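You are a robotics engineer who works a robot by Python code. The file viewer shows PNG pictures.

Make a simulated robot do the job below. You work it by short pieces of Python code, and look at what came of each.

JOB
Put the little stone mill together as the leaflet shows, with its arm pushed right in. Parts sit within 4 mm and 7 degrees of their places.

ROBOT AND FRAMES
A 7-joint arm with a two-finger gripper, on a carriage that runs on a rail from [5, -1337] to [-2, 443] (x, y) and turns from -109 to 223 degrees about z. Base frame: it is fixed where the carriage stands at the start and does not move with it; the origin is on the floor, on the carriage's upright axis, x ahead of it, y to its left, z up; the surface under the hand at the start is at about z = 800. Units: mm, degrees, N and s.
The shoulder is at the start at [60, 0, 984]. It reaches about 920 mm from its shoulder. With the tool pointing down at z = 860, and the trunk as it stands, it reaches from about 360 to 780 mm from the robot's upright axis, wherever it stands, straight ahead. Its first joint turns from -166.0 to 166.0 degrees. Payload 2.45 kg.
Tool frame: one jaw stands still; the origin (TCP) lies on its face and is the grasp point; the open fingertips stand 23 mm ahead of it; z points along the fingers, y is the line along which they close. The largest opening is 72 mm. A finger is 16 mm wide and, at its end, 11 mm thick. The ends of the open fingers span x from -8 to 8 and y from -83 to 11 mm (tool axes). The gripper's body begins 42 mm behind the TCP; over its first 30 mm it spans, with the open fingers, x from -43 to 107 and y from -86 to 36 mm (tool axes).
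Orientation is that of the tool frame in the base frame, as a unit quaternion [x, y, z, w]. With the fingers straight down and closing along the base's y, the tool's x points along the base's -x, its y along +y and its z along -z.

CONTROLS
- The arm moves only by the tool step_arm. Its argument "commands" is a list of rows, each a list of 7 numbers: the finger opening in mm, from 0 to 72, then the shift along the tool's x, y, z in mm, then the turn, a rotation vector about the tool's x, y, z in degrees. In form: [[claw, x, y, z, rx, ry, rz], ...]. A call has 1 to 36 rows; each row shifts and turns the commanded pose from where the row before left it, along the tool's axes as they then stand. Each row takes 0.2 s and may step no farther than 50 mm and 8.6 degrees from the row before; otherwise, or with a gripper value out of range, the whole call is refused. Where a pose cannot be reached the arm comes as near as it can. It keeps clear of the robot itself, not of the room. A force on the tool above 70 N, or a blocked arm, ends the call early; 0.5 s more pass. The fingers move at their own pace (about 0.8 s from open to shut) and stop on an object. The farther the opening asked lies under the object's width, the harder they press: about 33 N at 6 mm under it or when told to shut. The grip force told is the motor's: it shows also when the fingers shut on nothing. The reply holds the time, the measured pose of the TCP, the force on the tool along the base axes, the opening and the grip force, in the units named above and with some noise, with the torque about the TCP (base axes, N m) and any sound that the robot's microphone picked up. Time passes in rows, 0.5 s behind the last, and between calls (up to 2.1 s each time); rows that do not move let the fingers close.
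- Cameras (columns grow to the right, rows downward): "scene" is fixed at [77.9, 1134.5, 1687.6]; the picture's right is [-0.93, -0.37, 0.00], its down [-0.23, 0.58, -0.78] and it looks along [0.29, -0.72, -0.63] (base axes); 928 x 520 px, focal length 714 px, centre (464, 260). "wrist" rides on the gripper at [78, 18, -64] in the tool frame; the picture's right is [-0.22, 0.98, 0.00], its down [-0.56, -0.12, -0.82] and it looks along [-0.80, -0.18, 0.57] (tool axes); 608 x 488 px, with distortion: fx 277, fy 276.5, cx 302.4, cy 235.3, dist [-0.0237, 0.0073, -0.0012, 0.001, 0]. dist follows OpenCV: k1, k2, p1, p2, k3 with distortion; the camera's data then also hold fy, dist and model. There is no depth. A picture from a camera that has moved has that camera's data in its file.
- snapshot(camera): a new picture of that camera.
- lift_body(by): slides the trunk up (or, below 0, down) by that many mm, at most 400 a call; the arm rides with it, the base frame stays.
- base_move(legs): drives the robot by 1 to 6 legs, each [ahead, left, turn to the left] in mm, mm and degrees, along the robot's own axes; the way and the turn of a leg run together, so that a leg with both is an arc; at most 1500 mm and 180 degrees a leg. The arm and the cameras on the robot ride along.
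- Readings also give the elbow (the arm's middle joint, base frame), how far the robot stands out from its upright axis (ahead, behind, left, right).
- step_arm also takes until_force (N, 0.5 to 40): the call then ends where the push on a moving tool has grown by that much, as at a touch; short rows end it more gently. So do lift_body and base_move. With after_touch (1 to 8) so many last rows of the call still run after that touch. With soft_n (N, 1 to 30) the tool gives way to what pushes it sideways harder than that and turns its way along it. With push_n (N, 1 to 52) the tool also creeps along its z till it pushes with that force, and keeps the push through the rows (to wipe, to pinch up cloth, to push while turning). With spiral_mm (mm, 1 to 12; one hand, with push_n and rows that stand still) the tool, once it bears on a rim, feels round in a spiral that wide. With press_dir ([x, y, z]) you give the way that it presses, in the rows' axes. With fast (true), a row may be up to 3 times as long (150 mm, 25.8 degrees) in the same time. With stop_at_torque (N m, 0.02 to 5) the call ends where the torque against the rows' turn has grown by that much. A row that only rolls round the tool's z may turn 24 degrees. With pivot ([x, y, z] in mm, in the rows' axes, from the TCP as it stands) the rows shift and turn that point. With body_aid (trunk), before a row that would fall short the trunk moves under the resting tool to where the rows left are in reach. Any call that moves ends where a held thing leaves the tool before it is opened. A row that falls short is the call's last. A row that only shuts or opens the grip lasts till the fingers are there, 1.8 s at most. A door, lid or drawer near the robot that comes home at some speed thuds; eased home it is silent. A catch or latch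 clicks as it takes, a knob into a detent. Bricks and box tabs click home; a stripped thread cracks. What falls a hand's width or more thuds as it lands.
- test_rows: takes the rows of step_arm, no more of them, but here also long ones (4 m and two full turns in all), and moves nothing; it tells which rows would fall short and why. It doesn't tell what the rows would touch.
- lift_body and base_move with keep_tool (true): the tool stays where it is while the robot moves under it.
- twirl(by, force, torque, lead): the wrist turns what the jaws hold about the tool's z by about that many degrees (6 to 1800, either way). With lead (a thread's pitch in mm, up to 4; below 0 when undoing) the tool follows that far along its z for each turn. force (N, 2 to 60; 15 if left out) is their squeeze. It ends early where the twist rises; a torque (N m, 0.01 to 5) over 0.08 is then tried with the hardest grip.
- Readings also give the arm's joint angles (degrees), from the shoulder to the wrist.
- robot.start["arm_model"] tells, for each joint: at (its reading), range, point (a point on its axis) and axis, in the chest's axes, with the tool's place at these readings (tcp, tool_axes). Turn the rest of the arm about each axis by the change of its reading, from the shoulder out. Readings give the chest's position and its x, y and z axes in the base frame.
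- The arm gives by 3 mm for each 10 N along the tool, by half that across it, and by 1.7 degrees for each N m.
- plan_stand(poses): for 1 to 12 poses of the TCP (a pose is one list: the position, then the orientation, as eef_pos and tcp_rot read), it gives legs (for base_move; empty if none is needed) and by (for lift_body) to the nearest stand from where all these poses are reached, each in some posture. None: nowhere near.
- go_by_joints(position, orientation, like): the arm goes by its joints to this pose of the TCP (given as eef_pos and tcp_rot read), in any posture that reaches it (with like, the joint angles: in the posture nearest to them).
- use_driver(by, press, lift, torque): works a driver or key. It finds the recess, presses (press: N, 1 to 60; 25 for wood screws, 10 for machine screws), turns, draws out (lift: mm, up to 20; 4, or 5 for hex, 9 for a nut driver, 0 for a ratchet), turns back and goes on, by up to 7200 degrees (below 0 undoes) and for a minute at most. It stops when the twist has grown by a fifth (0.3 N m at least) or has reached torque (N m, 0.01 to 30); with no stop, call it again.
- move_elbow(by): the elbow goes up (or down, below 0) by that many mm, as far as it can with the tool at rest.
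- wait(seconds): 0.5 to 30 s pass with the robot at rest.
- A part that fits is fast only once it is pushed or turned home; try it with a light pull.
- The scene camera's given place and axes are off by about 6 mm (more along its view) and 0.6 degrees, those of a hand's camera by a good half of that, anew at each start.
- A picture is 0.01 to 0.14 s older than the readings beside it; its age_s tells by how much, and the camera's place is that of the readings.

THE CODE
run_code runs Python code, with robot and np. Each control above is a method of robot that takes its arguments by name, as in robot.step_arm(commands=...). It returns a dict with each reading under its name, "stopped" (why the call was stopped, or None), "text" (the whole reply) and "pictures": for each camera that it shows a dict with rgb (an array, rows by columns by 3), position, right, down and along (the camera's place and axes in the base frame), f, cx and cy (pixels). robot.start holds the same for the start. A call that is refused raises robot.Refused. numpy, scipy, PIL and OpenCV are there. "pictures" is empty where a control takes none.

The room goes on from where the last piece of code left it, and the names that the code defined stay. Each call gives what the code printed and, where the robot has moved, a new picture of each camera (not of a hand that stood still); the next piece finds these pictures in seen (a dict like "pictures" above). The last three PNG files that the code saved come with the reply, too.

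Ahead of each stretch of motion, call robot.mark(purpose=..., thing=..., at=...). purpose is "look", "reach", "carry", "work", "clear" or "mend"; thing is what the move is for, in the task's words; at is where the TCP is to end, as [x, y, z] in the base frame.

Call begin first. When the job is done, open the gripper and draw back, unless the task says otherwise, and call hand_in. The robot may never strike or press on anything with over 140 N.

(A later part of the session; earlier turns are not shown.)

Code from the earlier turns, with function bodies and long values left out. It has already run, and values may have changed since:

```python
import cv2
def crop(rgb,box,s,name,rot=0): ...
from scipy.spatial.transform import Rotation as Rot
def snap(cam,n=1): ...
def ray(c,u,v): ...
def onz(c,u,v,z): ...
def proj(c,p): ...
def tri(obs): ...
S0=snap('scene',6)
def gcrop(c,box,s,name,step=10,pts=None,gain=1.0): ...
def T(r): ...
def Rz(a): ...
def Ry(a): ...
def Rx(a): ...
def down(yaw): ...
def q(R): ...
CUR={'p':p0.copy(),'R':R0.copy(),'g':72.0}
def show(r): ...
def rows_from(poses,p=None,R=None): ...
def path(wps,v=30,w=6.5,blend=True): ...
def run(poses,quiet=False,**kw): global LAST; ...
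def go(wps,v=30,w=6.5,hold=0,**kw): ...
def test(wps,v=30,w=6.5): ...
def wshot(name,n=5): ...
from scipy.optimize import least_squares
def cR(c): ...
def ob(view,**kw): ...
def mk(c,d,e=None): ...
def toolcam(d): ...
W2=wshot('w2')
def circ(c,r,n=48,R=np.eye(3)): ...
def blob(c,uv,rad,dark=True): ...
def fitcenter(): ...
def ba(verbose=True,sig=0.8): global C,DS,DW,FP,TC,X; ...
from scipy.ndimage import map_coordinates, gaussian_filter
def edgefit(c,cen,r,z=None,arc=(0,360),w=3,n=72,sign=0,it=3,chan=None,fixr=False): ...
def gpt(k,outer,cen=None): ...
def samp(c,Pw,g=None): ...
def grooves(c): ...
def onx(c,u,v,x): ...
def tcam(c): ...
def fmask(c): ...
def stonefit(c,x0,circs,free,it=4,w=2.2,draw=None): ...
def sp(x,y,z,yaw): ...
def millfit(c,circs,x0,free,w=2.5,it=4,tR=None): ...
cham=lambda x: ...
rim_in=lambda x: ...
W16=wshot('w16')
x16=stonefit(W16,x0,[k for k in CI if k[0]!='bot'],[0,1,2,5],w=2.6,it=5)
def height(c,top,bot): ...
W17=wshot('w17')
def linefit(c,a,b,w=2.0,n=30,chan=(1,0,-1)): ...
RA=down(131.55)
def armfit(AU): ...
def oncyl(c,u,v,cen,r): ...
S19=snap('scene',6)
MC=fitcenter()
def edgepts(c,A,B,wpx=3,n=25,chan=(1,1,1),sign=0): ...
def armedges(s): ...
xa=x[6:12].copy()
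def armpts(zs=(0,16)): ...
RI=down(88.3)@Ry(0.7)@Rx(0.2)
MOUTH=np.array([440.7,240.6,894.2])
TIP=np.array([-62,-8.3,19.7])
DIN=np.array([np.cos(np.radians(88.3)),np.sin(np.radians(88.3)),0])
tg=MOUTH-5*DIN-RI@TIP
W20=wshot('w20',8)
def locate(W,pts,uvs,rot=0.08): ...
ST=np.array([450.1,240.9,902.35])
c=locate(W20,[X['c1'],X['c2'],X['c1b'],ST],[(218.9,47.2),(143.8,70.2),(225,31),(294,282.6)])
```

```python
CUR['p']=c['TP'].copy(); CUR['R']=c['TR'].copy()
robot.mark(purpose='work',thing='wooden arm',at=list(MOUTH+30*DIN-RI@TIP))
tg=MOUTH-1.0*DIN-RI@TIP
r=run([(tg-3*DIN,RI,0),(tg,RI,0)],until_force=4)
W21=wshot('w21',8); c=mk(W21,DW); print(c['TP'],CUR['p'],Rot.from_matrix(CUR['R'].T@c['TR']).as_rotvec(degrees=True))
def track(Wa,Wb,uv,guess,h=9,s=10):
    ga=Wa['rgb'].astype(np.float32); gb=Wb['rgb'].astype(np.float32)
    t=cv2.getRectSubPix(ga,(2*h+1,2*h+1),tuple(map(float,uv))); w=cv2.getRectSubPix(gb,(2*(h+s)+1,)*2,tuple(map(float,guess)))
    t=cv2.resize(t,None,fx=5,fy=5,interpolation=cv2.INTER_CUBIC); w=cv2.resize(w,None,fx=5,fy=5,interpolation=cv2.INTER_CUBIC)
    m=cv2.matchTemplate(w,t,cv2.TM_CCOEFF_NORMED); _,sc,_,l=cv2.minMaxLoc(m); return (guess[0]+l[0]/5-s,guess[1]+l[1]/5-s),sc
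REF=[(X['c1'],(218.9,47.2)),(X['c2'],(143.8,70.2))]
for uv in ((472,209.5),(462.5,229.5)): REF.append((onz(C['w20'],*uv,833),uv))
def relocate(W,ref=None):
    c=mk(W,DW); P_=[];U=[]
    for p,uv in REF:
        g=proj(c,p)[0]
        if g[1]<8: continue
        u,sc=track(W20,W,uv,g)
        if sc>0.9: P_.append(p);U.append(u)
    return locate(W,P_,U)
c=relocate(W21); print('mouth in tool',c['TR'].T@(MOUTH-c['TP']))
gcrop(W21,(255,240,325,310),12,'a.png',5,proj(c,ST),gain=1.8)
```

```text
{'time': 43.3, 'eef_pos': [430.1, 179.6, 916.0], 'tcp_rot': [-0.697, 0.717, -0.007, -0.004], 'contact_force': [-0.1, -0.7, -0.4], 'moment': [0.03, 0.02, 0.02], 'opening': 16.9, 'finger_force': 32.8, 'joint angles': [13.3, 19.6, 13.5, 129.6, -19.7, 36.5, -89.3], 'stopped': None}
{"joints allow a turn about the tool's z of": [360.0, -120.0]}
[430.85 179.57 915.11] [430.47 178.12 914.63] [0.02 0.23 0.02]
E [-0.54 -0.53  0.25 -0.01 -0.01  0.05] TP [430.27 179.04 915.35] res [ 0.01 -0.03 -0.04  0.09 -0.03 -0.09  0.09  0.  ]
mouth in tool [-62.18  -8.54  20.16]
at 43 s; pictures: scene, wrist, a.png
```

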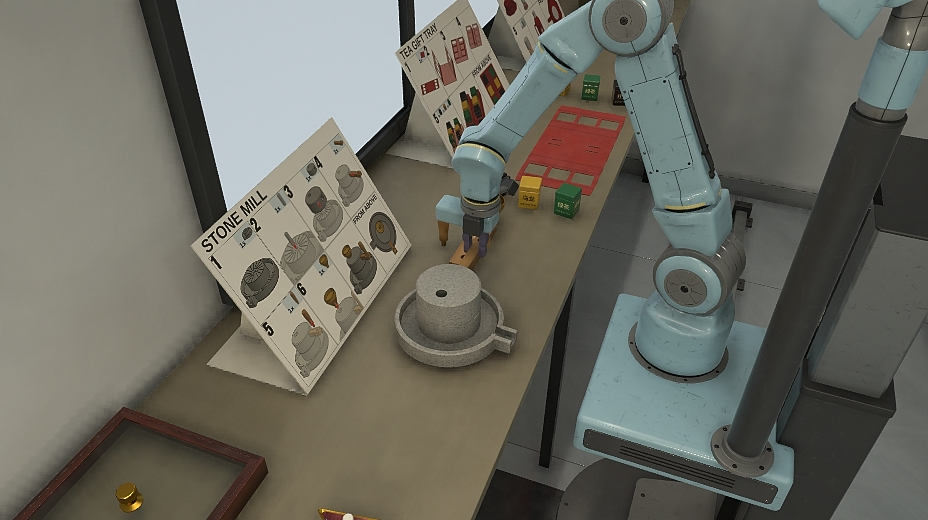

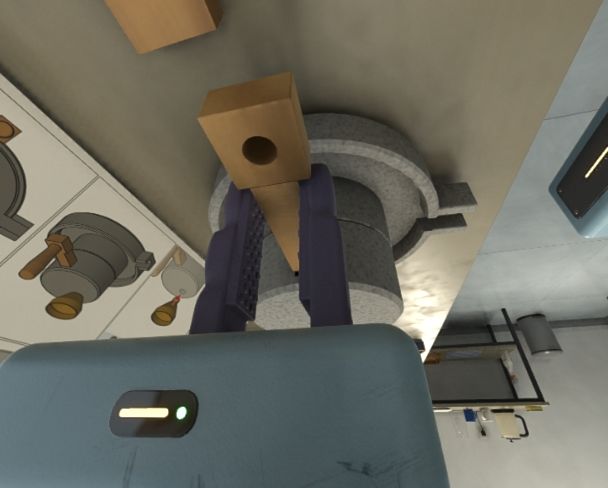

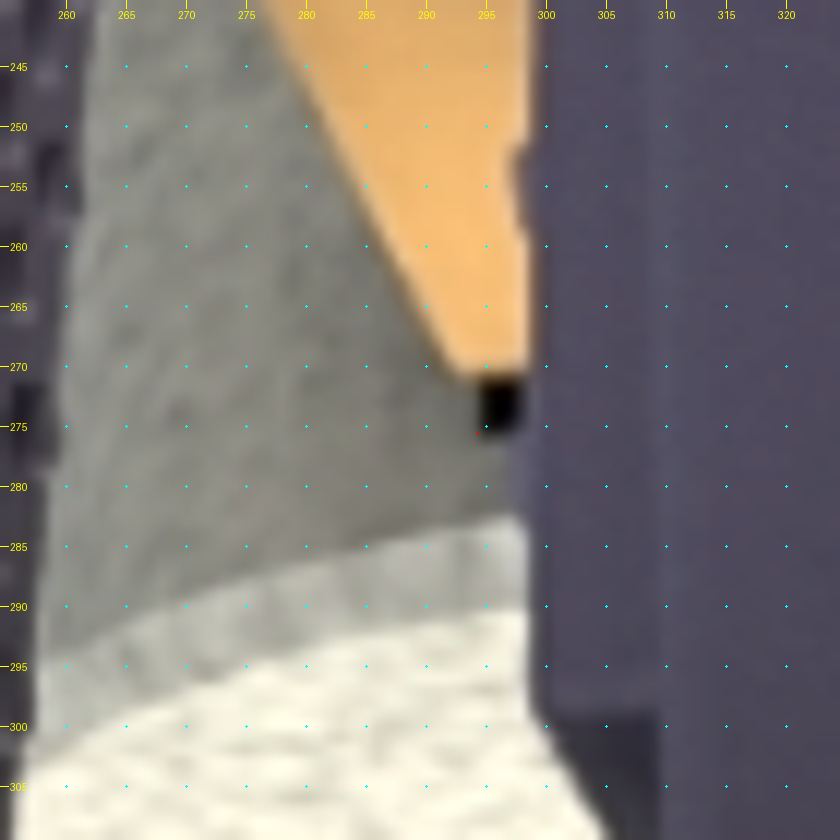

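```python
CUR['p']=c['TP'].copy(); CUR['R']=c['TR'].copy(); a=CUR['p']+[0.2,0,-0.4]; Rk=CUR['R'].copy()
r=run([(a+s*DIN,Rk,0) for s in np.arange(3,44,3)],until_force=8)
W22=wshot('w22',8); c=mk(W22,DW); print(c['TP'],CUR['p'],Rot.from_matrix(Rk.T@c['TR']).as_rotvec(degrees=True))
c=relocate(W22); print('mouth in tool',c['TR'].T@(MOUTH-c['TP']))
gcrop(W22,(245,190,325,310),9,'a.png',5,proj(c,ST),gain=1.8)
```

```text
{'time': 46.7, 'eef_pos': [429.5, 216.3, 913.9], 'tcp_rot': [-0.695, 0.719, -0.007, -0.004], 'contact_force': [-0.1, -1.8, 0.2], 'moment': [-0.01, 0.01, -0.03], 'opening': 16.9, 'finger_force': 33.3, 'joint angles': [7.9, 19.8, 13.8, 129.5, -20.2, 36.6, -82.9], 'stopped': "stopped in row 14: the force on the tool changed by as much as was asked; the commanded pose now lies on the row's line, as far along as the tool got"}
{"joints allow a turn about the tool's z of": [360.0, -130.0], 'stopped in row 14': "the force on the tool changed by as much as was asked; the commanded pose now lies on the row's line, as far along as the tool got"}
[431.17 215.51 915.  ] [429.5 216.3 913.9] [0.09 0.1  0.41]
E [-1.03 -0.06 -0.3  -0.01  0.01  0.01] TP [430.11 215.44 914.69] res [-0.07  0.13  0.1  -0.16]
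mouth in tool [-25.9   -9.55  20.08]
at 47 s; pictures: scene, wrist, a.png
```

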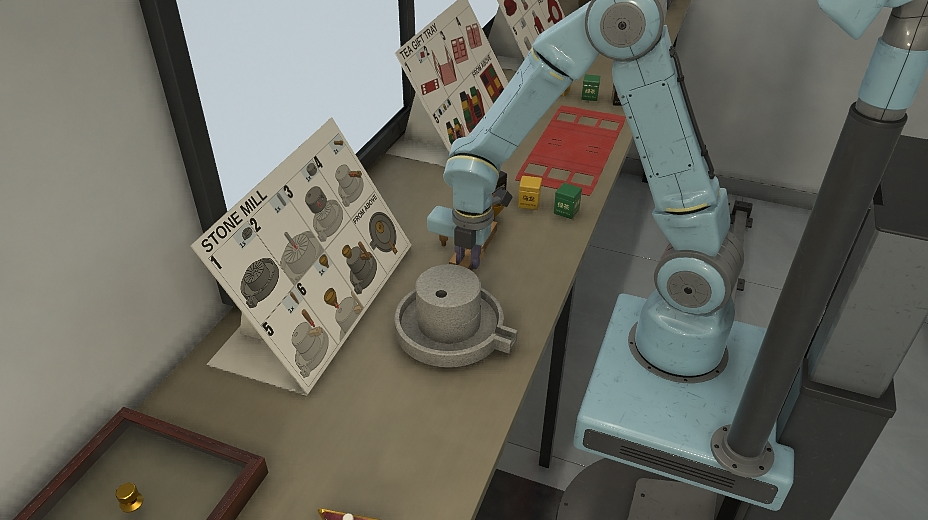

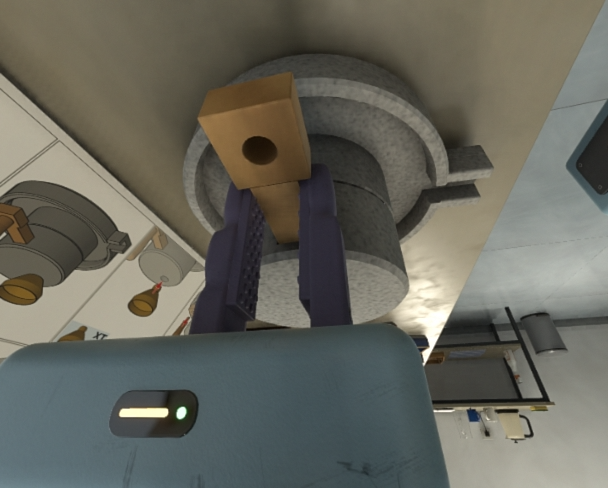

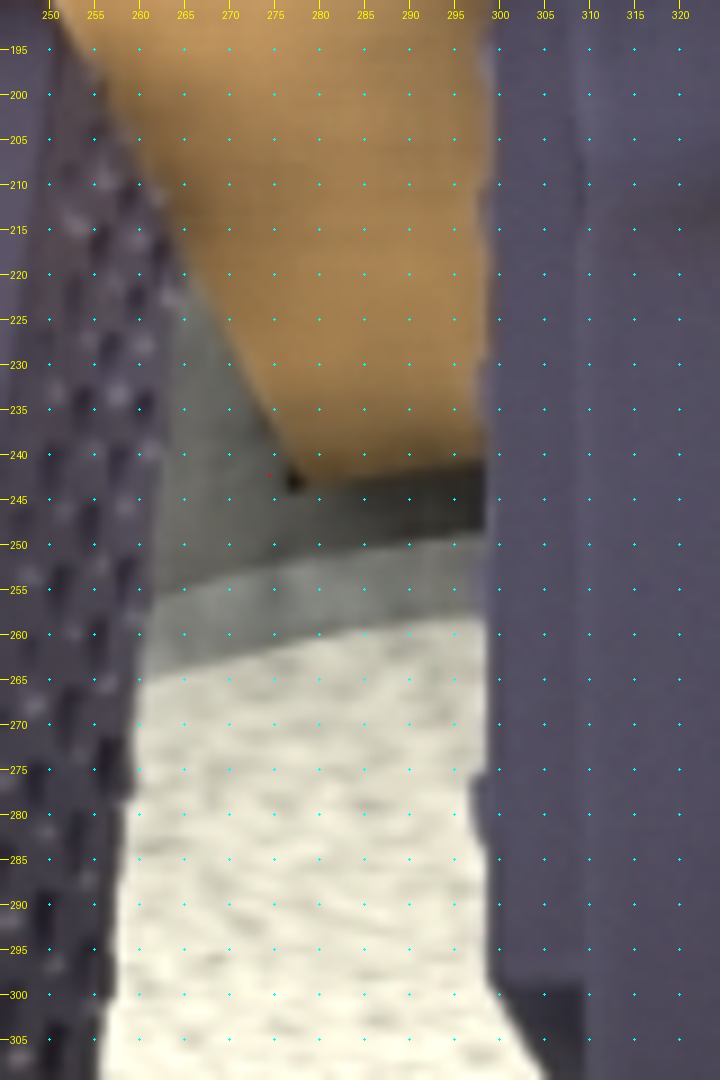

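```python
cs=C['s']
L1=tri([(cs,411.5,245),(C['w0'],356,161.2),(C['w4'],170.8,247.3)]); L2=tri([(cs,307,395),(C['w4'],569,190.5),(C['w6'],421.8,244.3),(C['w7'],263.5,215)]); print(L1,L2)
a,b=L1[0],L2[0]; ex=(a-b)/np.linalg.norm(a-b)
o,d=ray(cs,190.5,246); t=((b-o)@ex)/(d@ex); tl=o+d*t; ey=(tl-b)/np.linalg.norm(tl-b); print(tl,np.linalg.norm(a-b),np.linalg.norm(tl-b))
Wd=np.linalg.norm(a-b)
def rect(c,x0,x1,y0,y1,s):
    xs=np.arange(x0,x1,1/s); ys=np.arange(y1,y0,-1/s); Pw=b+xs[None,:,None]*ex+ys[:,None,None]*ey
    uv=proj(c,Pw.reshape(-1,3)).reshape(len(ys),len(xs),2).astype(np.float32); return cv2.remap(c['rgb'],uv[...,0],uv[...,1],cv2.INTER_CUBIC)
for nm,v in (('a.png','w6'),('b.png','w0')):
    im=rect(C[v],Wd-105,Wd,0,115,8); gcrop(im,(0,0,im.shape[1],im.shape[0]),1,nm,50,gain=1.5)
im=rect(C['w5'],0,Wd-90,0,130,4.5); gcrop(im,(0,0,im.shape[1],im.shape[0]),1,'c.png',100,gain=1.3)
```

```text
(array([605.53,  99.53, 805.07]), [0.4, 0.2, 0.5]) (array([596.07, 520.02, 805.35]), [2.0, 0.3, 1.7, 3.8])
[ 745.81  523.22 1064.08] 420.60062062502004 298.9555622983516
at 47 s; pictures: a.png, b.png, c.png
```

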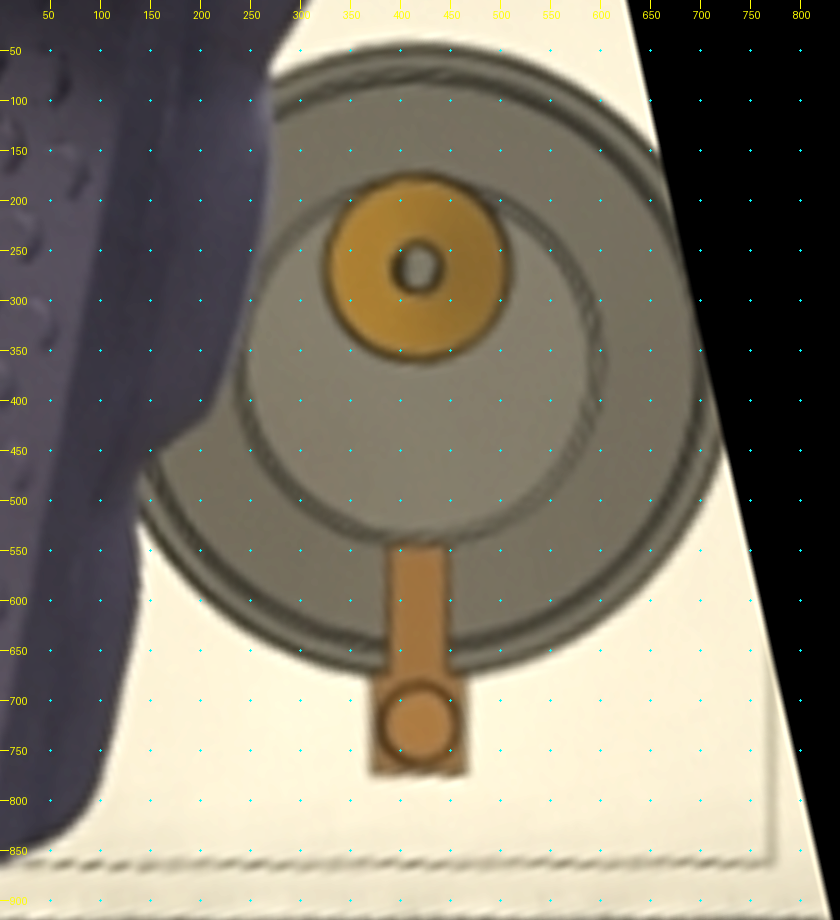

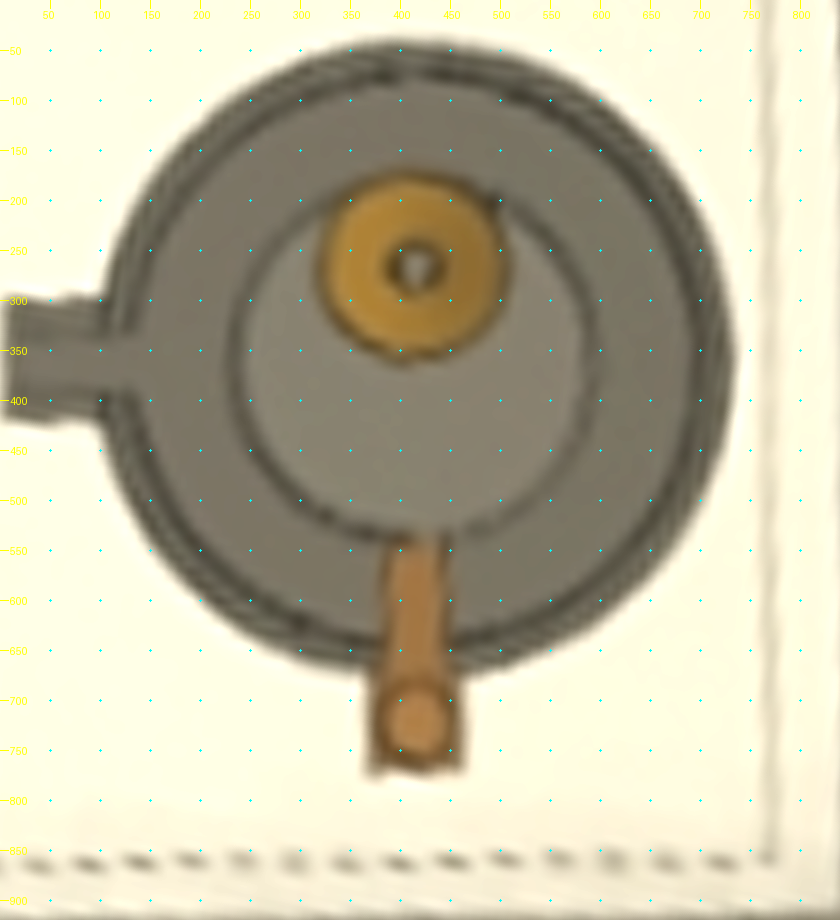

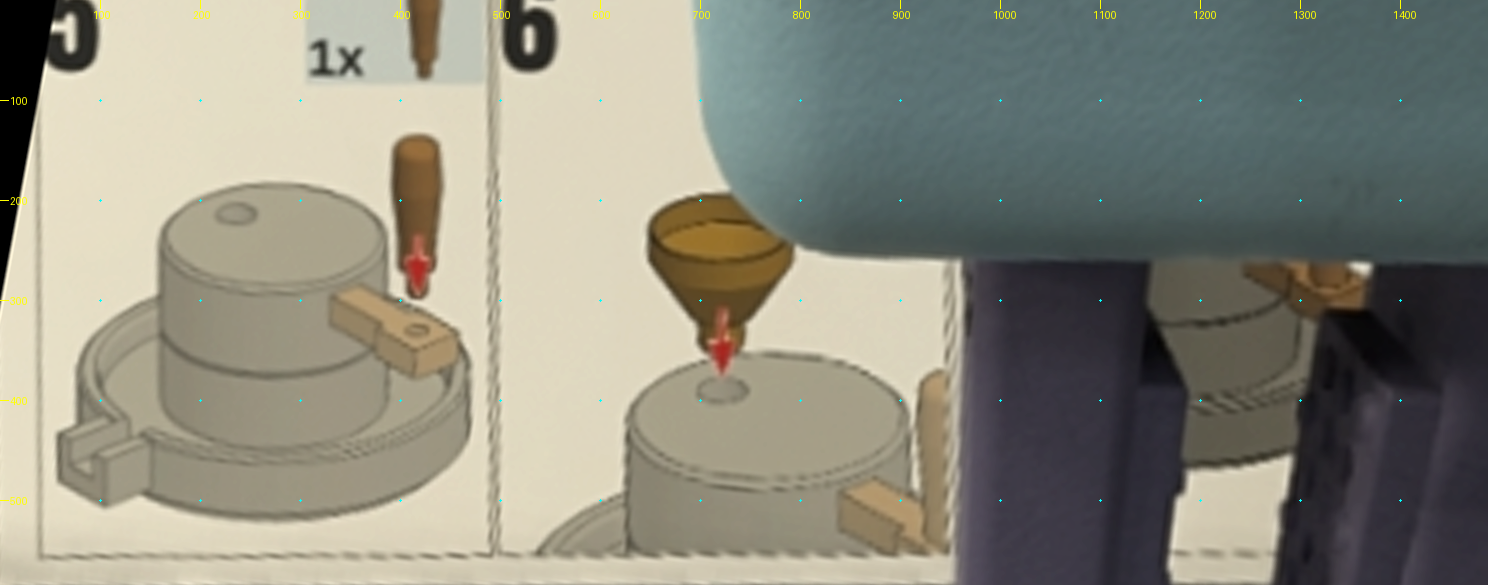

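```python
for z in (11.7,12.1): print('mouth',onz(TC,297,240.9,z))
S22=snap('scene',6); cs2=dict(C['s']); cs2['rgb']=S22['rgb']
print('feed',edgefit(cs2,[443,323,910.4],9.6,sign=1))
print('rim now',edgefit(cs2,[*MC[:2],835],95,arc=(20,160),sign=-1,w=4),'before',edgefit(C['s'],[*MC[:2],835],95,arc=(20,160),sign=-1,w=4))
print(track(S0,S22,(508,338),(508,338),h=12,s=4),track(S0,S22,(420,352),(420,352),h=12,s=4),track(S19,S22,(441,294),(441,294),h=10,s=4))
x22=stonefit(W22,[-83,-8.5,3.3,0,-1,180,52,47,28,9.6],[('top',-30,70,-1),('top',100,130,0),('cham',-30,60,-1),('hole',0,360,1)],[0,1,2,5],w=2.8,it=5)
print('handle hole to axis',np.hypot(*(xa[:2]-x22[:2])))
gcrop(W22,(240,220,430,335),7,'a.png',10,proj(TC,np.vstack([circ(x22[:3],52,90,Ry(-1)),circ(x22[:3]+[0,0,3],55,90,Ry(-1))])),gain=1.5)
```

```text
mouth [-27.04  -8.12  11.7 ]
mouth [-27.62  -8.26  12.1 ]
feed (array([442.83, 324.65, 910.4 ]), np.float64(9.47), 0.24)
rim now (array([441.66, 294.69, 835.  ]), np.float64(94.92), 0.16) before (array([441.69, 294.62, 835.  ]), np.float64(94.97), 0.23)
((508.0, 338.0), 0.9807602763175964) ((420.0, 352.0), 0.9640477895736694) ((440.8, 294.2), 0.9750640392303467)
fit [-80.51  -9.08   2.3    0.    -1.   180.    52.    47.    28.     9.6 ] med px 0.12 68 hole [-108.5    -9.08    1.81] bottom centre [-81.33  -9.08  49.29]
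handle hole to axis 105.64397012455697
at 47 s; pictures: a.png
```

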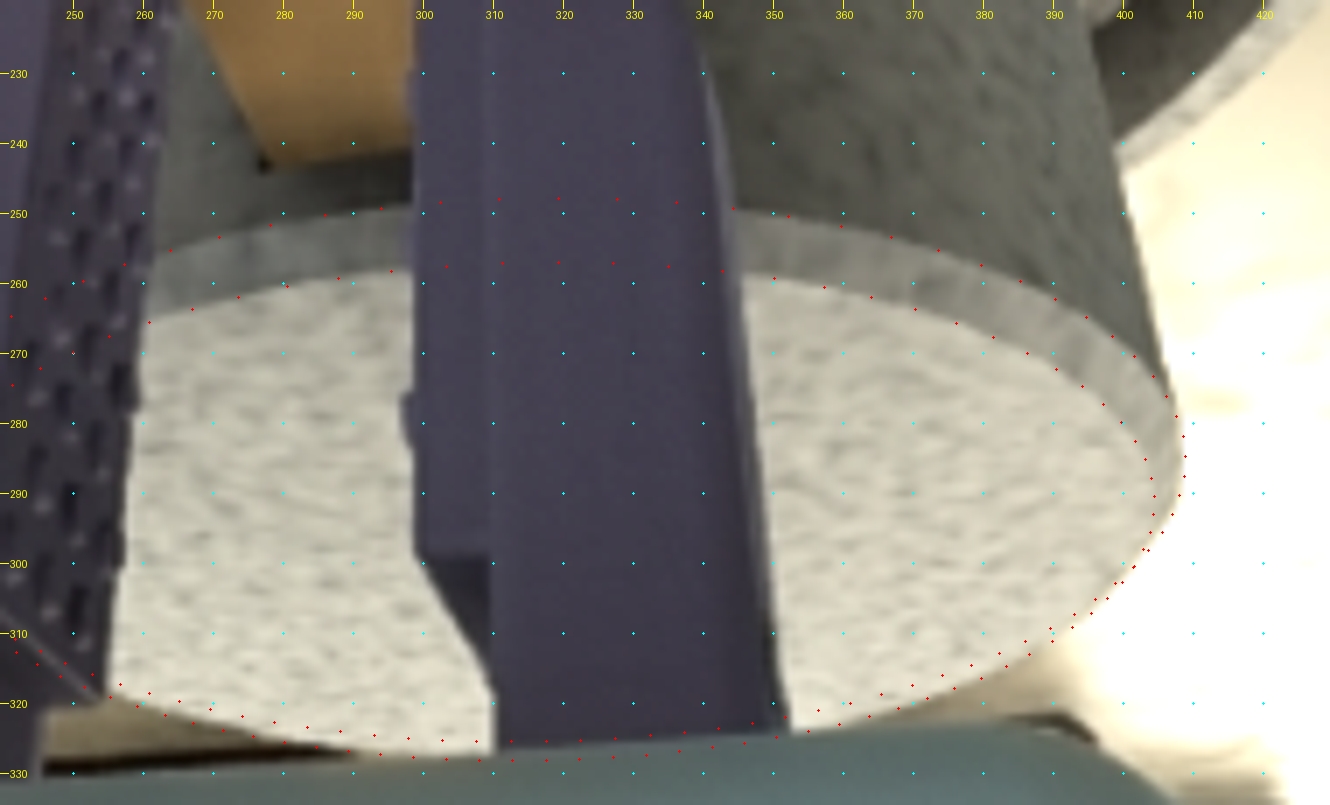

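```python
rin=lambda x:(x[3],x[4])
for v,arcs in (('w5',[(40,130),(230,320)]),('w4',[(30,130),(230,330)]),('w6',[(-70,110)])):
    millfit(C[v],[(rin,a0,a1,1) for a0,a1 in arcs],[*MC,-28,88],[3,4])
c=mk(W22,DW)
xm=millfit(c,[(rin,195,250,1),(rin,-40,25,1),(rin,135,165,1)],[*MC,-28.3,88],[0,1,2])
Rrel=Rot.from_matrix(c['TR'].T@down(88)).as_rotvec(degrees=True); print(Rrel)
x0=x22.copy(); x0[3:5]=Rrel[:2]; x0[0]-=1; x0[2]+=0.6
x22=stonefit(W22,x0,[('top',-30,70,-1),('top',105,135,0),('cham',-30,85,0)],[0,1,2],w=1.5,it=5)
print('upper',c['TP']+c['TR']@x22[:3],'arm hole',c['TP']+c['TR']@xa[:3])
gcrop(W22,(325,130,425,330),6,'a.png',10,proj(TC,np.vstack([circ(x22[:3],52,90,Ry(-1)),circ(x22[:3]+[0,0,3],55,90,Ry(-1))])),gain=1.8)
HT=tri([(C['s'],443,211.6),(C['w0'],336,169.5),(C['w1'],245.7,272.8)]); print('handle top',HT)
HB=tri([(C['s'],443.2,244.3),(C['w0'],331.3,130.2),(C['w1'],254,205.3)]); print('handle bottom',HB)
for z in (848,851,854):
    print(z,[edgefit(C[v],[487,-49,z],27.5,sign=-1,w=4,chan=(1,0.3,-1.3)) for v in ('s','w0','w1','w2')])
```

```text
mill [442.04 294.12 862.57 -25.01  86.73] med 0.09 108
mill [442.04 294.12 862.57 -25.03  86.76] med 0.05 112
mill [442.04 294.12 862.57 -25.44  87.03] med 0.09 108
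mill [443.55 296.45 864.   -28.3   88.  ] med 0.09 86
[-0.34 -1.04 -0.09]
fit [-81.78  -8.79   3.08  -0.34  -1.04 180.    52.    47.    28.     9.6 ] med px 0.19 83 hole [-109.77   -8.79    2.57] bottom centre [-82.63  -8.51  50.07]
upper [442.95 296.84 910.49] arm hole [438.9  189.84 902.77]
handle top (array([545.97,  70.44, 882.94]), [1.2, 0.7, 0.5])
handle bottom (array([547.56,  69.56, 801.53]), [0.4, 0.3, 0.6])
848 [(array([486.84, -48.02, 848.  ]), np.float64(31.7), 0.86), (array([490.2 , -50.11, 848.  ]), np.float64(29.37), 0.23), (array([490.7 , -53.69, 848.  ]), np.float64(29.98), 0.74), (array([486.85, -47.73, 848.  ]), np.float64(28.02), 1.78)]
851 [(array([488.  , -49.67, 851.  ]), np.float64(29.18), 0.46), (array([488.42, -48.74, 851.  ]), np.float64(29.05), 0.24), (array([488.64, -50.02, 851.  ]), np.float64(28.84), 0.44), (array([485.17, -47.63, 851.  ]), np.float64(32.71), 1.14)]
854 [(array([486.65, -45.58, 854.  ]), np.float64(29.09), 0.3), (array([486.6 , -47.38, 854.  ]), np.float64(28.75), 0.22), (array([485.58, -45.57, 854.  ]), np.float64(28.25), 0.45), (array([483.43, -45.57, 854.  ]), np.float64(25.92), 0.73)]
at 47 s; pictures: a.png
```

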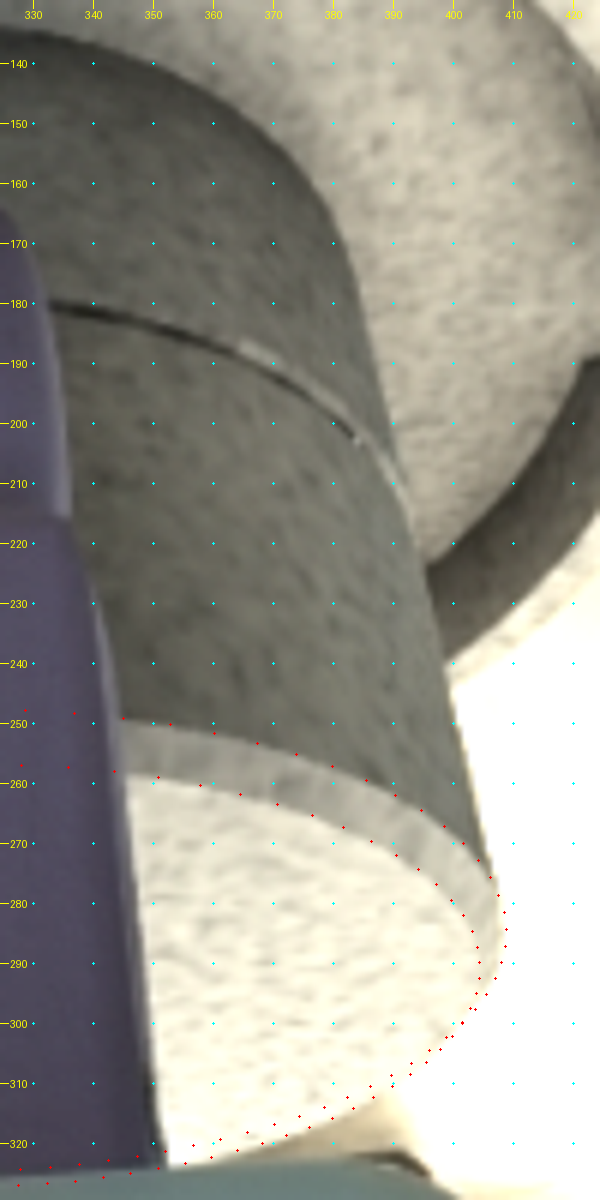

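```python
xm=millfit(c,[(rin,195,250,1),(rin,-40,25,1),(rin,135,165,1)],[443,295,862.5,-25.1,86.8],[0,1,2])
c16=mk(W16,DW); xm16=millfit(c16,[(rin,195,250,1),(rin,10,110,1)],[442,295,862.5,-25.1,86.8],[0,1,2]); print(c16['TP']+c16['TR']@x16[:3])
# handle and funnel profiles
def profile(c,cen,zs,rmax,chan=(1,0,-1)):
    g=c['rgb'].astype(float)@np.array(chan,float); v=np.array(cen[:2])-c['position'][:2]; v/=np.linalg.norm(v); n=np.array([-v[1],v[0],0]); out=[]
    for z in zs:
        ss=np.linspace(-rmax,rmax,int(rmax*20)+1); pr=gaussian_filter(samp(c,np.array([cen[0],cen[1],z])+np.outer(ss,n),g),3); d=np.gradient(pr)
        l,r_=ss[np.argmax(d)],ss[np.argmin(d)]; out.append((z,round((r_-l),1),round((r_+l)/2,1)))
    return np.array(out).T
print(profile(C['w1'],(547,70),np.arange(802,884,5),17))
print(profile(C['w5'],(547,70),np.arange(802,884,5),17))
print(profile(C['w0'],(547,70),np.arange(802,874,5),17))
gcrop(W2,(10,225,125,320),10,'a.png',10,proj(C['w2'],np.vstack([circ([487,-47.7,853],28.5,24),circ([487,-47.7,801],9,12),circ([487,-47.7,813],9,12)])),gain=1.6)
```

```text
mill [443.11 294.3  862.72 -25.1   86.8 ] med 0.09 86
mill [441.99 294.47 862.51 -25.1   86.8 ] med 0.08 80
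[442.08 295.62 910.33]
[[802.  807.  812.  817.  822.  827.  832.  837.  842.  847.  852.  857.  862.  867.  872.  877.  882. ]
 [  6.    8.5  13.1  17.3  17.3  17.3  17.9  18.6  19.6  21.1  21.3  23.   23.3  22.8  22.1  21.7  20.4]
 [  1.4   0.7  -0.    0.2  -0.2   0.1   0.2   0.2   0.2  -0.    0.2  -0.2   0.1  -0.1  -0.1   0.3   0.2]]
[[802.  807.  812.  817.  822.  827.  832.  837.  842.  847.  852.  857.  862.  867.  872.  877.  882. ]
 [  7.2   8.5   9.1  16.7  16.9  17.4  17.3  18.7  19.6  20.2  21.6  22.6  23.4  22.8  22.6  21.8  20.1]
 [  0.6   0.6   0.5   0.2   0.3   0.1   0.3   0.3   0.1   0.5   0.1   0.1  -0.1   0.2   0.1  -0.1   0.2]]
[[802.  807.  812.  817.  822.  827.  832.  837.  842.  847.  852.  857.  862.  867.  872. ]
 [  5.4  11.   16.4  17.2  18.2  16.9  17.2  19.3  20.2  21.2  22.5  23.2  23.3  22.9  21.4]
 [  2.5  -0.2  -0.5  -0.2   0.1   0.5   0.3  -0.2   0.1   0.3  -0.4  -0.2  -0.5   0.2   0.5]]
at 47 s; pictures: a.png
```

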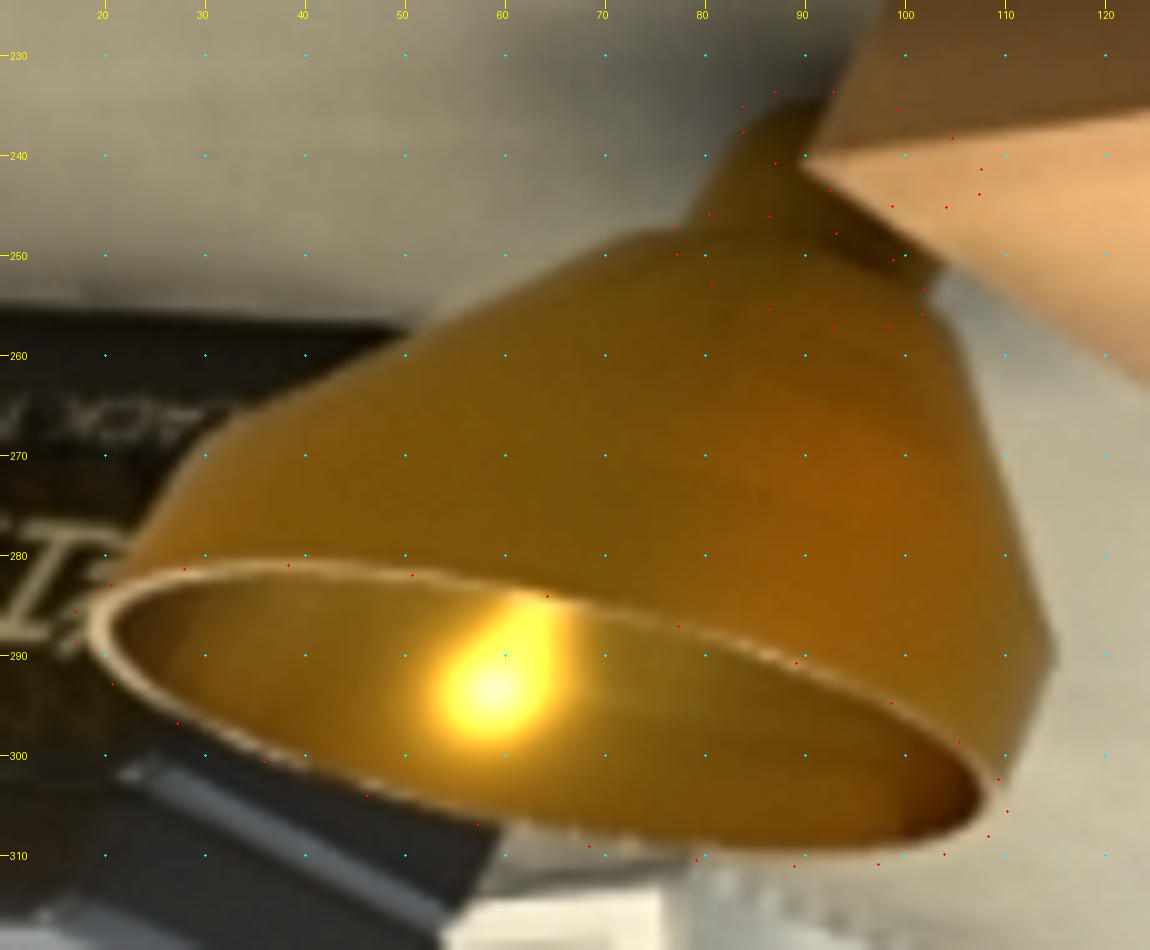

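```python
CUR['p']=np.array([430.1,215.4,914.7]); CUR['R']=mk(W22,DW)['TR']; R=CUR['R']; a=CUR['p'].copy()
robot.mark(purpose='clear',thing='wooden arm',at=[428,215,936])
b=a+R@np.array([0,2,0])
r=run([(a,R,30),(b+[0,0,2],R,34),(b+[0,0,11],R,38),(b+[0,0,21],R,40)])
RH=down(88); HP=np.array([547,70,0.])
robot.mark(purpose='reach',thing='wooden handle',at=list(HP+RH[:,1]*11.5+[0,0,868]))
r=go([((450,190,945),RH,44),(HP+RH[:,1]*17+[-3,3,935],RH,44),(HP+RH[:,1]*16+[0,0,918],RH,44)],v=32)
W23=wshot('w23',6); c=mk(W23,DW); print(c['TP'],CUR['p'],Rot.from_matrix(RH.T@c['TR']).as_rotvec(degrees=True))
gcrop(W23,(200,30,420,220),6,'a.png',10,proj(c,np.vstack([circ([547,70,801],5,12),circ([547,70,862],11.6,24),circ([547,70,884],8,12),list(X.values())])),gain=1.3)
```

```text
{'time': 48.4, 'eef_pos': [429.2, 214.4, 935.5], 'tcp_rot': [-0.696, 0.718, -0.004, -0.004], 'contact_force': [0.4, 0.4, 0.3], 'moment': [0.0, 0.03, -0.02], 'opening': 40.5, 'finger_force': 0.1, 'joint angles': [9.4, 17.3, 15.1, 128.2, -19.5, 41.0, -86.5], 'stopped': None}
{"joints allow a turn about the tool's z of": [360.0, -120.0]}
{'time': 50.3, 'eef_pos': [531.8, 73.9, 915.6], 'tcp_rot': [-0.696, 0.718, 0.002, -0.001], 'contact_force': [-0.4, 0.2, -0.4], 'moment': [0.0, 0.01, 0.02], 'opening': 43.7, 'finger_force': 0.0, 'joint angles': [23.6, 31.5, 12.4, 106.7, -22.6, 50.2, -107.4], 'stopped': None}
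{"joints allow a turn about the tool's z of": [360.0, -90.0]}
[532.28  72.99 915.9 ] [531.01  70.56 918.  ] [-0.21 -0.05 -0.3 ]
at 50 s; pictures: scene, wrist, a.png
```

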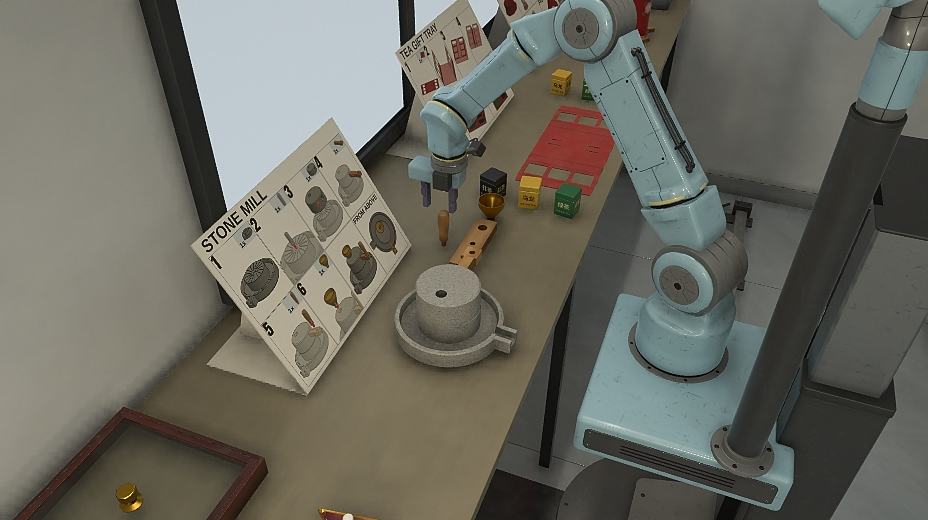

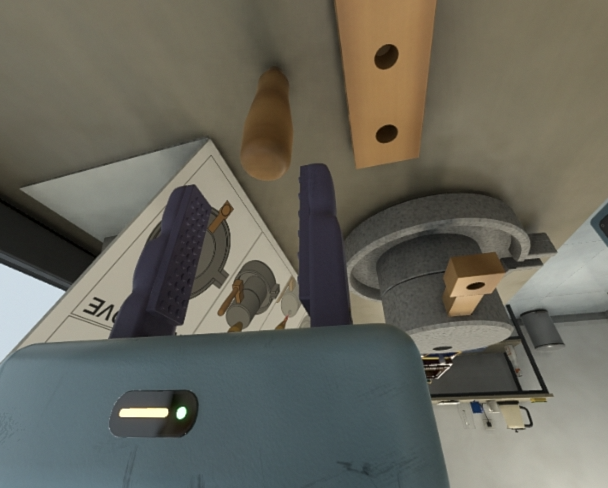

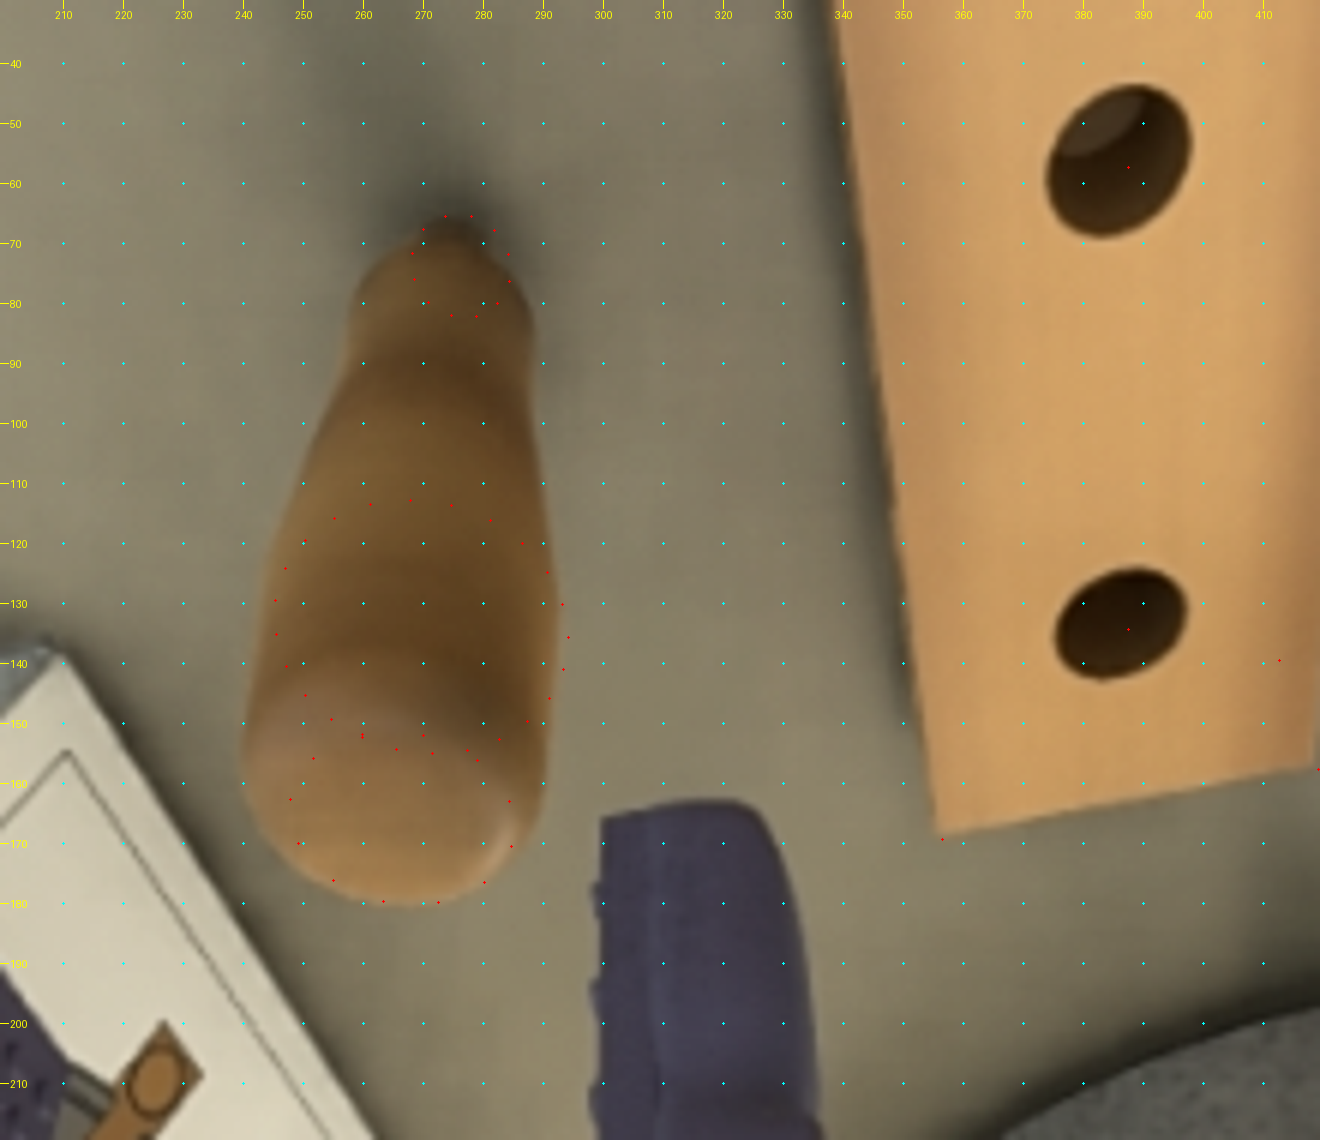

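```python
c=mk(W23,DW); U=[tuple(proj(c,edgefit(c,X[k],r_,sign=1,w=2.5)[0])[0]) for k,r_ in (('rm',5.8),('r3',6.8))]
c=locate(W23,[X['rm'],X['r3'],X['c2'],X['c1']],U+[(355.4,168.8),(418,157)]); C['w23']=c
print(profile(c,(547,70),np.arange(817,884,5),17))
print('handle in tool',c['TR'].T@(np.array([547,70,862])-c['TP']))
CUR['p']=c['TP'].copy(); CUR['R']=c['TR'].copy()
r=go([(HP+RH[:,1]*15+[0,0,890],RH,44),(HP+RH[:,1]*14+[0,0,868],RH,36)],v=16)
W24=wshot('w24',6); c=mk(W24,DW); print(c['TP'],CUR['p'],Rot.from_matrix(RH.T@c['TR']).as_rotvec(degrees=True))
U=[tuple(proj(c,edgefit(c,X[k],r_,sign=1,w=3)[0])[0]) for k,r_ in (('rm',5.8),('r3',6.8))]
c=locate(W24,[X['rm'],X['r3']],U); C['w24']=c
print('handle in tool',c['TR'].T@(np.array([547,70,862])-c['TP']))
gcrop(W24,(200,80,350,300),5,'a.png',10,proj(c,np.vstack([circ([547,70,801],5,12),circ([547,70,862],11.6,24),circ([547,70,884],8,12)])),gain=1.5)
```

```text
E [-0.72  0.27  0.58  0.01  0.01  0.01] TP [531.54  73.27 916.5 ] res [-0.04 -0.01 -0.   -0.02  0.06  0.01  0.02  0.05]
[[817.  822.  827.  832.  837.  842.  847.  852.  857.  862.  867.  872.  877.  882. ]
 [ 18.1  18.1  18.2  19.   20.   21.3  22.2  23.5  24.2  23.9  23.4  23.1  22.5  26.1]
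 [ -0.3  -0.2  -0.2  -0.1  -0.1  -0.2  -0.2  -0.2  -0.2  -0.1  -0.2  -0.1  -0.1   2.3]]
handle in tool [  2.87 -15.76  54.43]
{'time': 51.6, 'eef_pos': [533.5, 67.0, 867.7], 'tcp_rot': [-0.694, 0.72, 0.003, 0.0], 'contact_force': [-0.1, 0.1, -0.5], 'moment': [0.02, -0.02, 0.01], 'opening': 36.0, 'finger_force': 0.0, 'joint angles': [23.4, 36.5, 11.5, 107.9, -22.0, 42.8, -104.2], 'stopped': None}
{"joints allow a turn about the tool's z of": [360.0, -90.0]}
[535.2   68.7  870.23] [533.01  70.49 868.  ] [-0.11 -0.27  0.07]
E [-1.12 -1.17 -1.62 -0.02  0.    0.01] TP [534.06  67.52 868.59] res [-0.    0.03  0.02 -0.08]
handle in tool [ -2.92 -12.86   6.57]
at 52 s; pictures: scene, wrist, a.png
```

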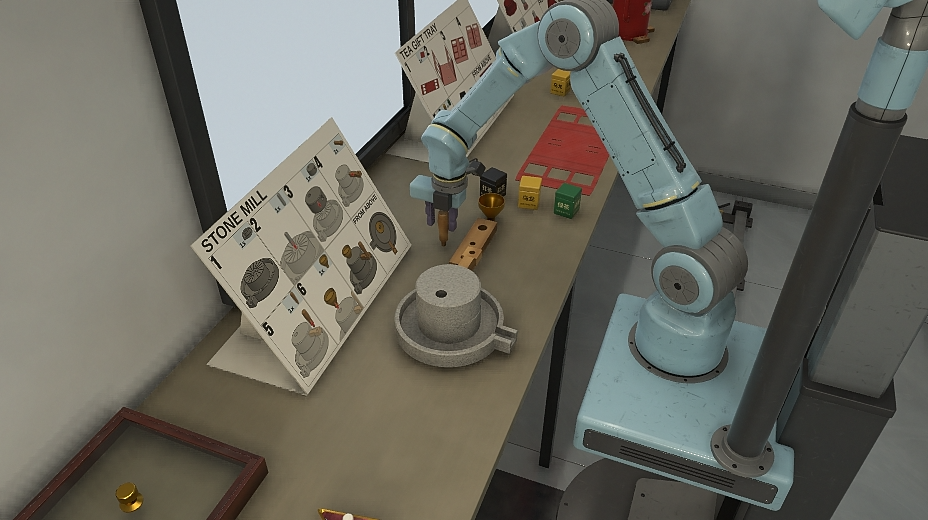

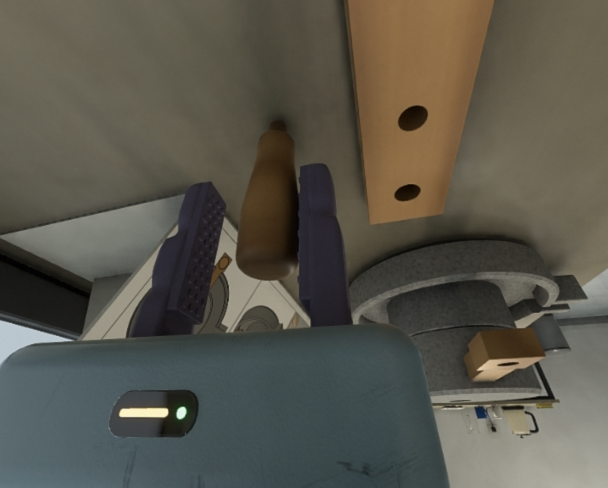

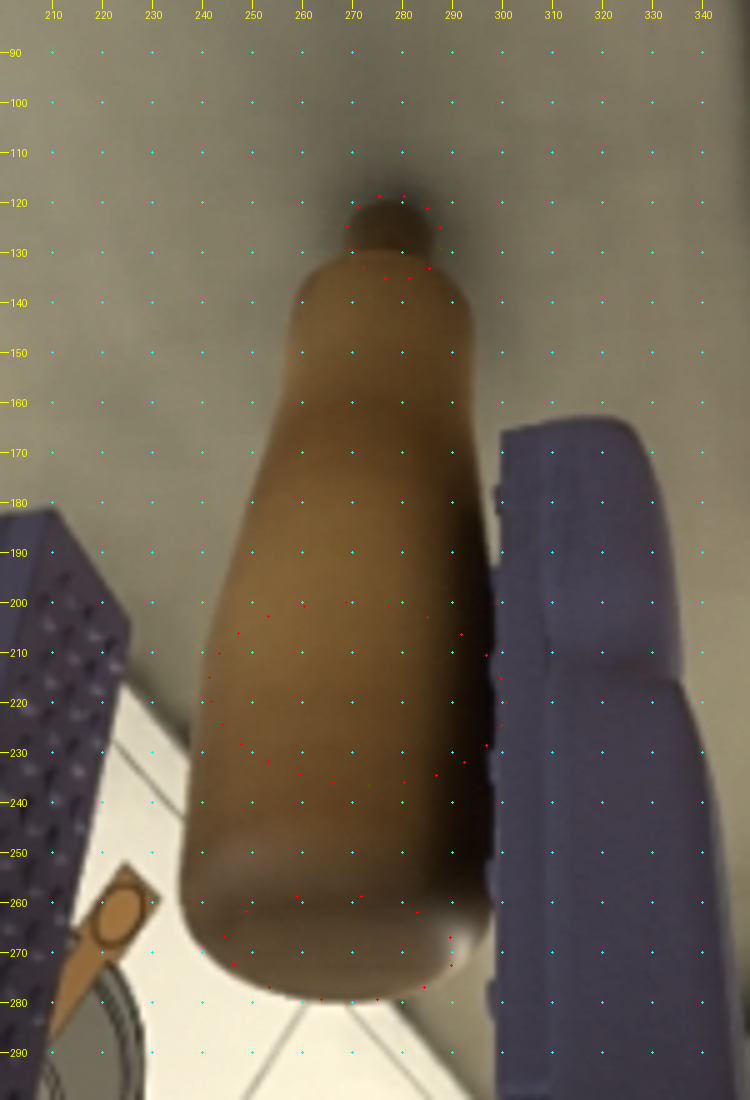

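```python
CUR['p']=c['TP'].copy(); a=CUR['p']+RH@np.array([-2.4,-0.6,0])
r=run([(a,RH,31),(a,RH,0)])
W25=wshot('w25',6); c=mk(W25,DW)
U=[tuple(proj(c,edgefit(c,X[k],r_,sign=1,w=3)[0])[0]) for k,r_ in (('rm',5.8),('r3',6.8))]
c=locate(W25,[X['rm'],X['r3']],U); C['w25']=c
print('handle in tool',c['TR'].T@(np.array([547.2,70,862])-c['TP']),c['TR'].T@(np.array([547.2,70,800.5])-c['TP']))
gcrop(W25,(200,80,350,300),5,'a.png',10,proj(c,np.vstack([circ([547.2,70,802],5,12),circ([547.2,70,815],9,16),circ([547.2,70,860],12,24),circ([547.2,70,884],8,12)])),gain=1.5)
```

```text
{'time': 52.3, 'eef_pos': [534.6, 71.1, 868.8], 'tcp_rot': [-0.694, 0.72, 0.002, 0.001], 'contact_force': [0.0, -0.2, 0.0], 'moment': [0.04, -0.03, 0.0], 'opening': 22.0, 'finger_force': 32.4, 'joint angles': [23.0, 36.5, 11.4, 107.8, -22.0, 42.8, -103.9], 'stopped': None}
{"joints allow a turn about the tool's z of": [360.0, -90.0]}
E [-0.94 -0.04  0.27 -0.    0.01 -0.01] TP [535.19  70.58 868.68] res [ 0.08  0.   -0.08 -0.  ]
handle in tool [  0.21 -12.03   6.66] [  0.47 -12.13  68.16]
at 52 s; pictures: scene, wrist, a.png
```

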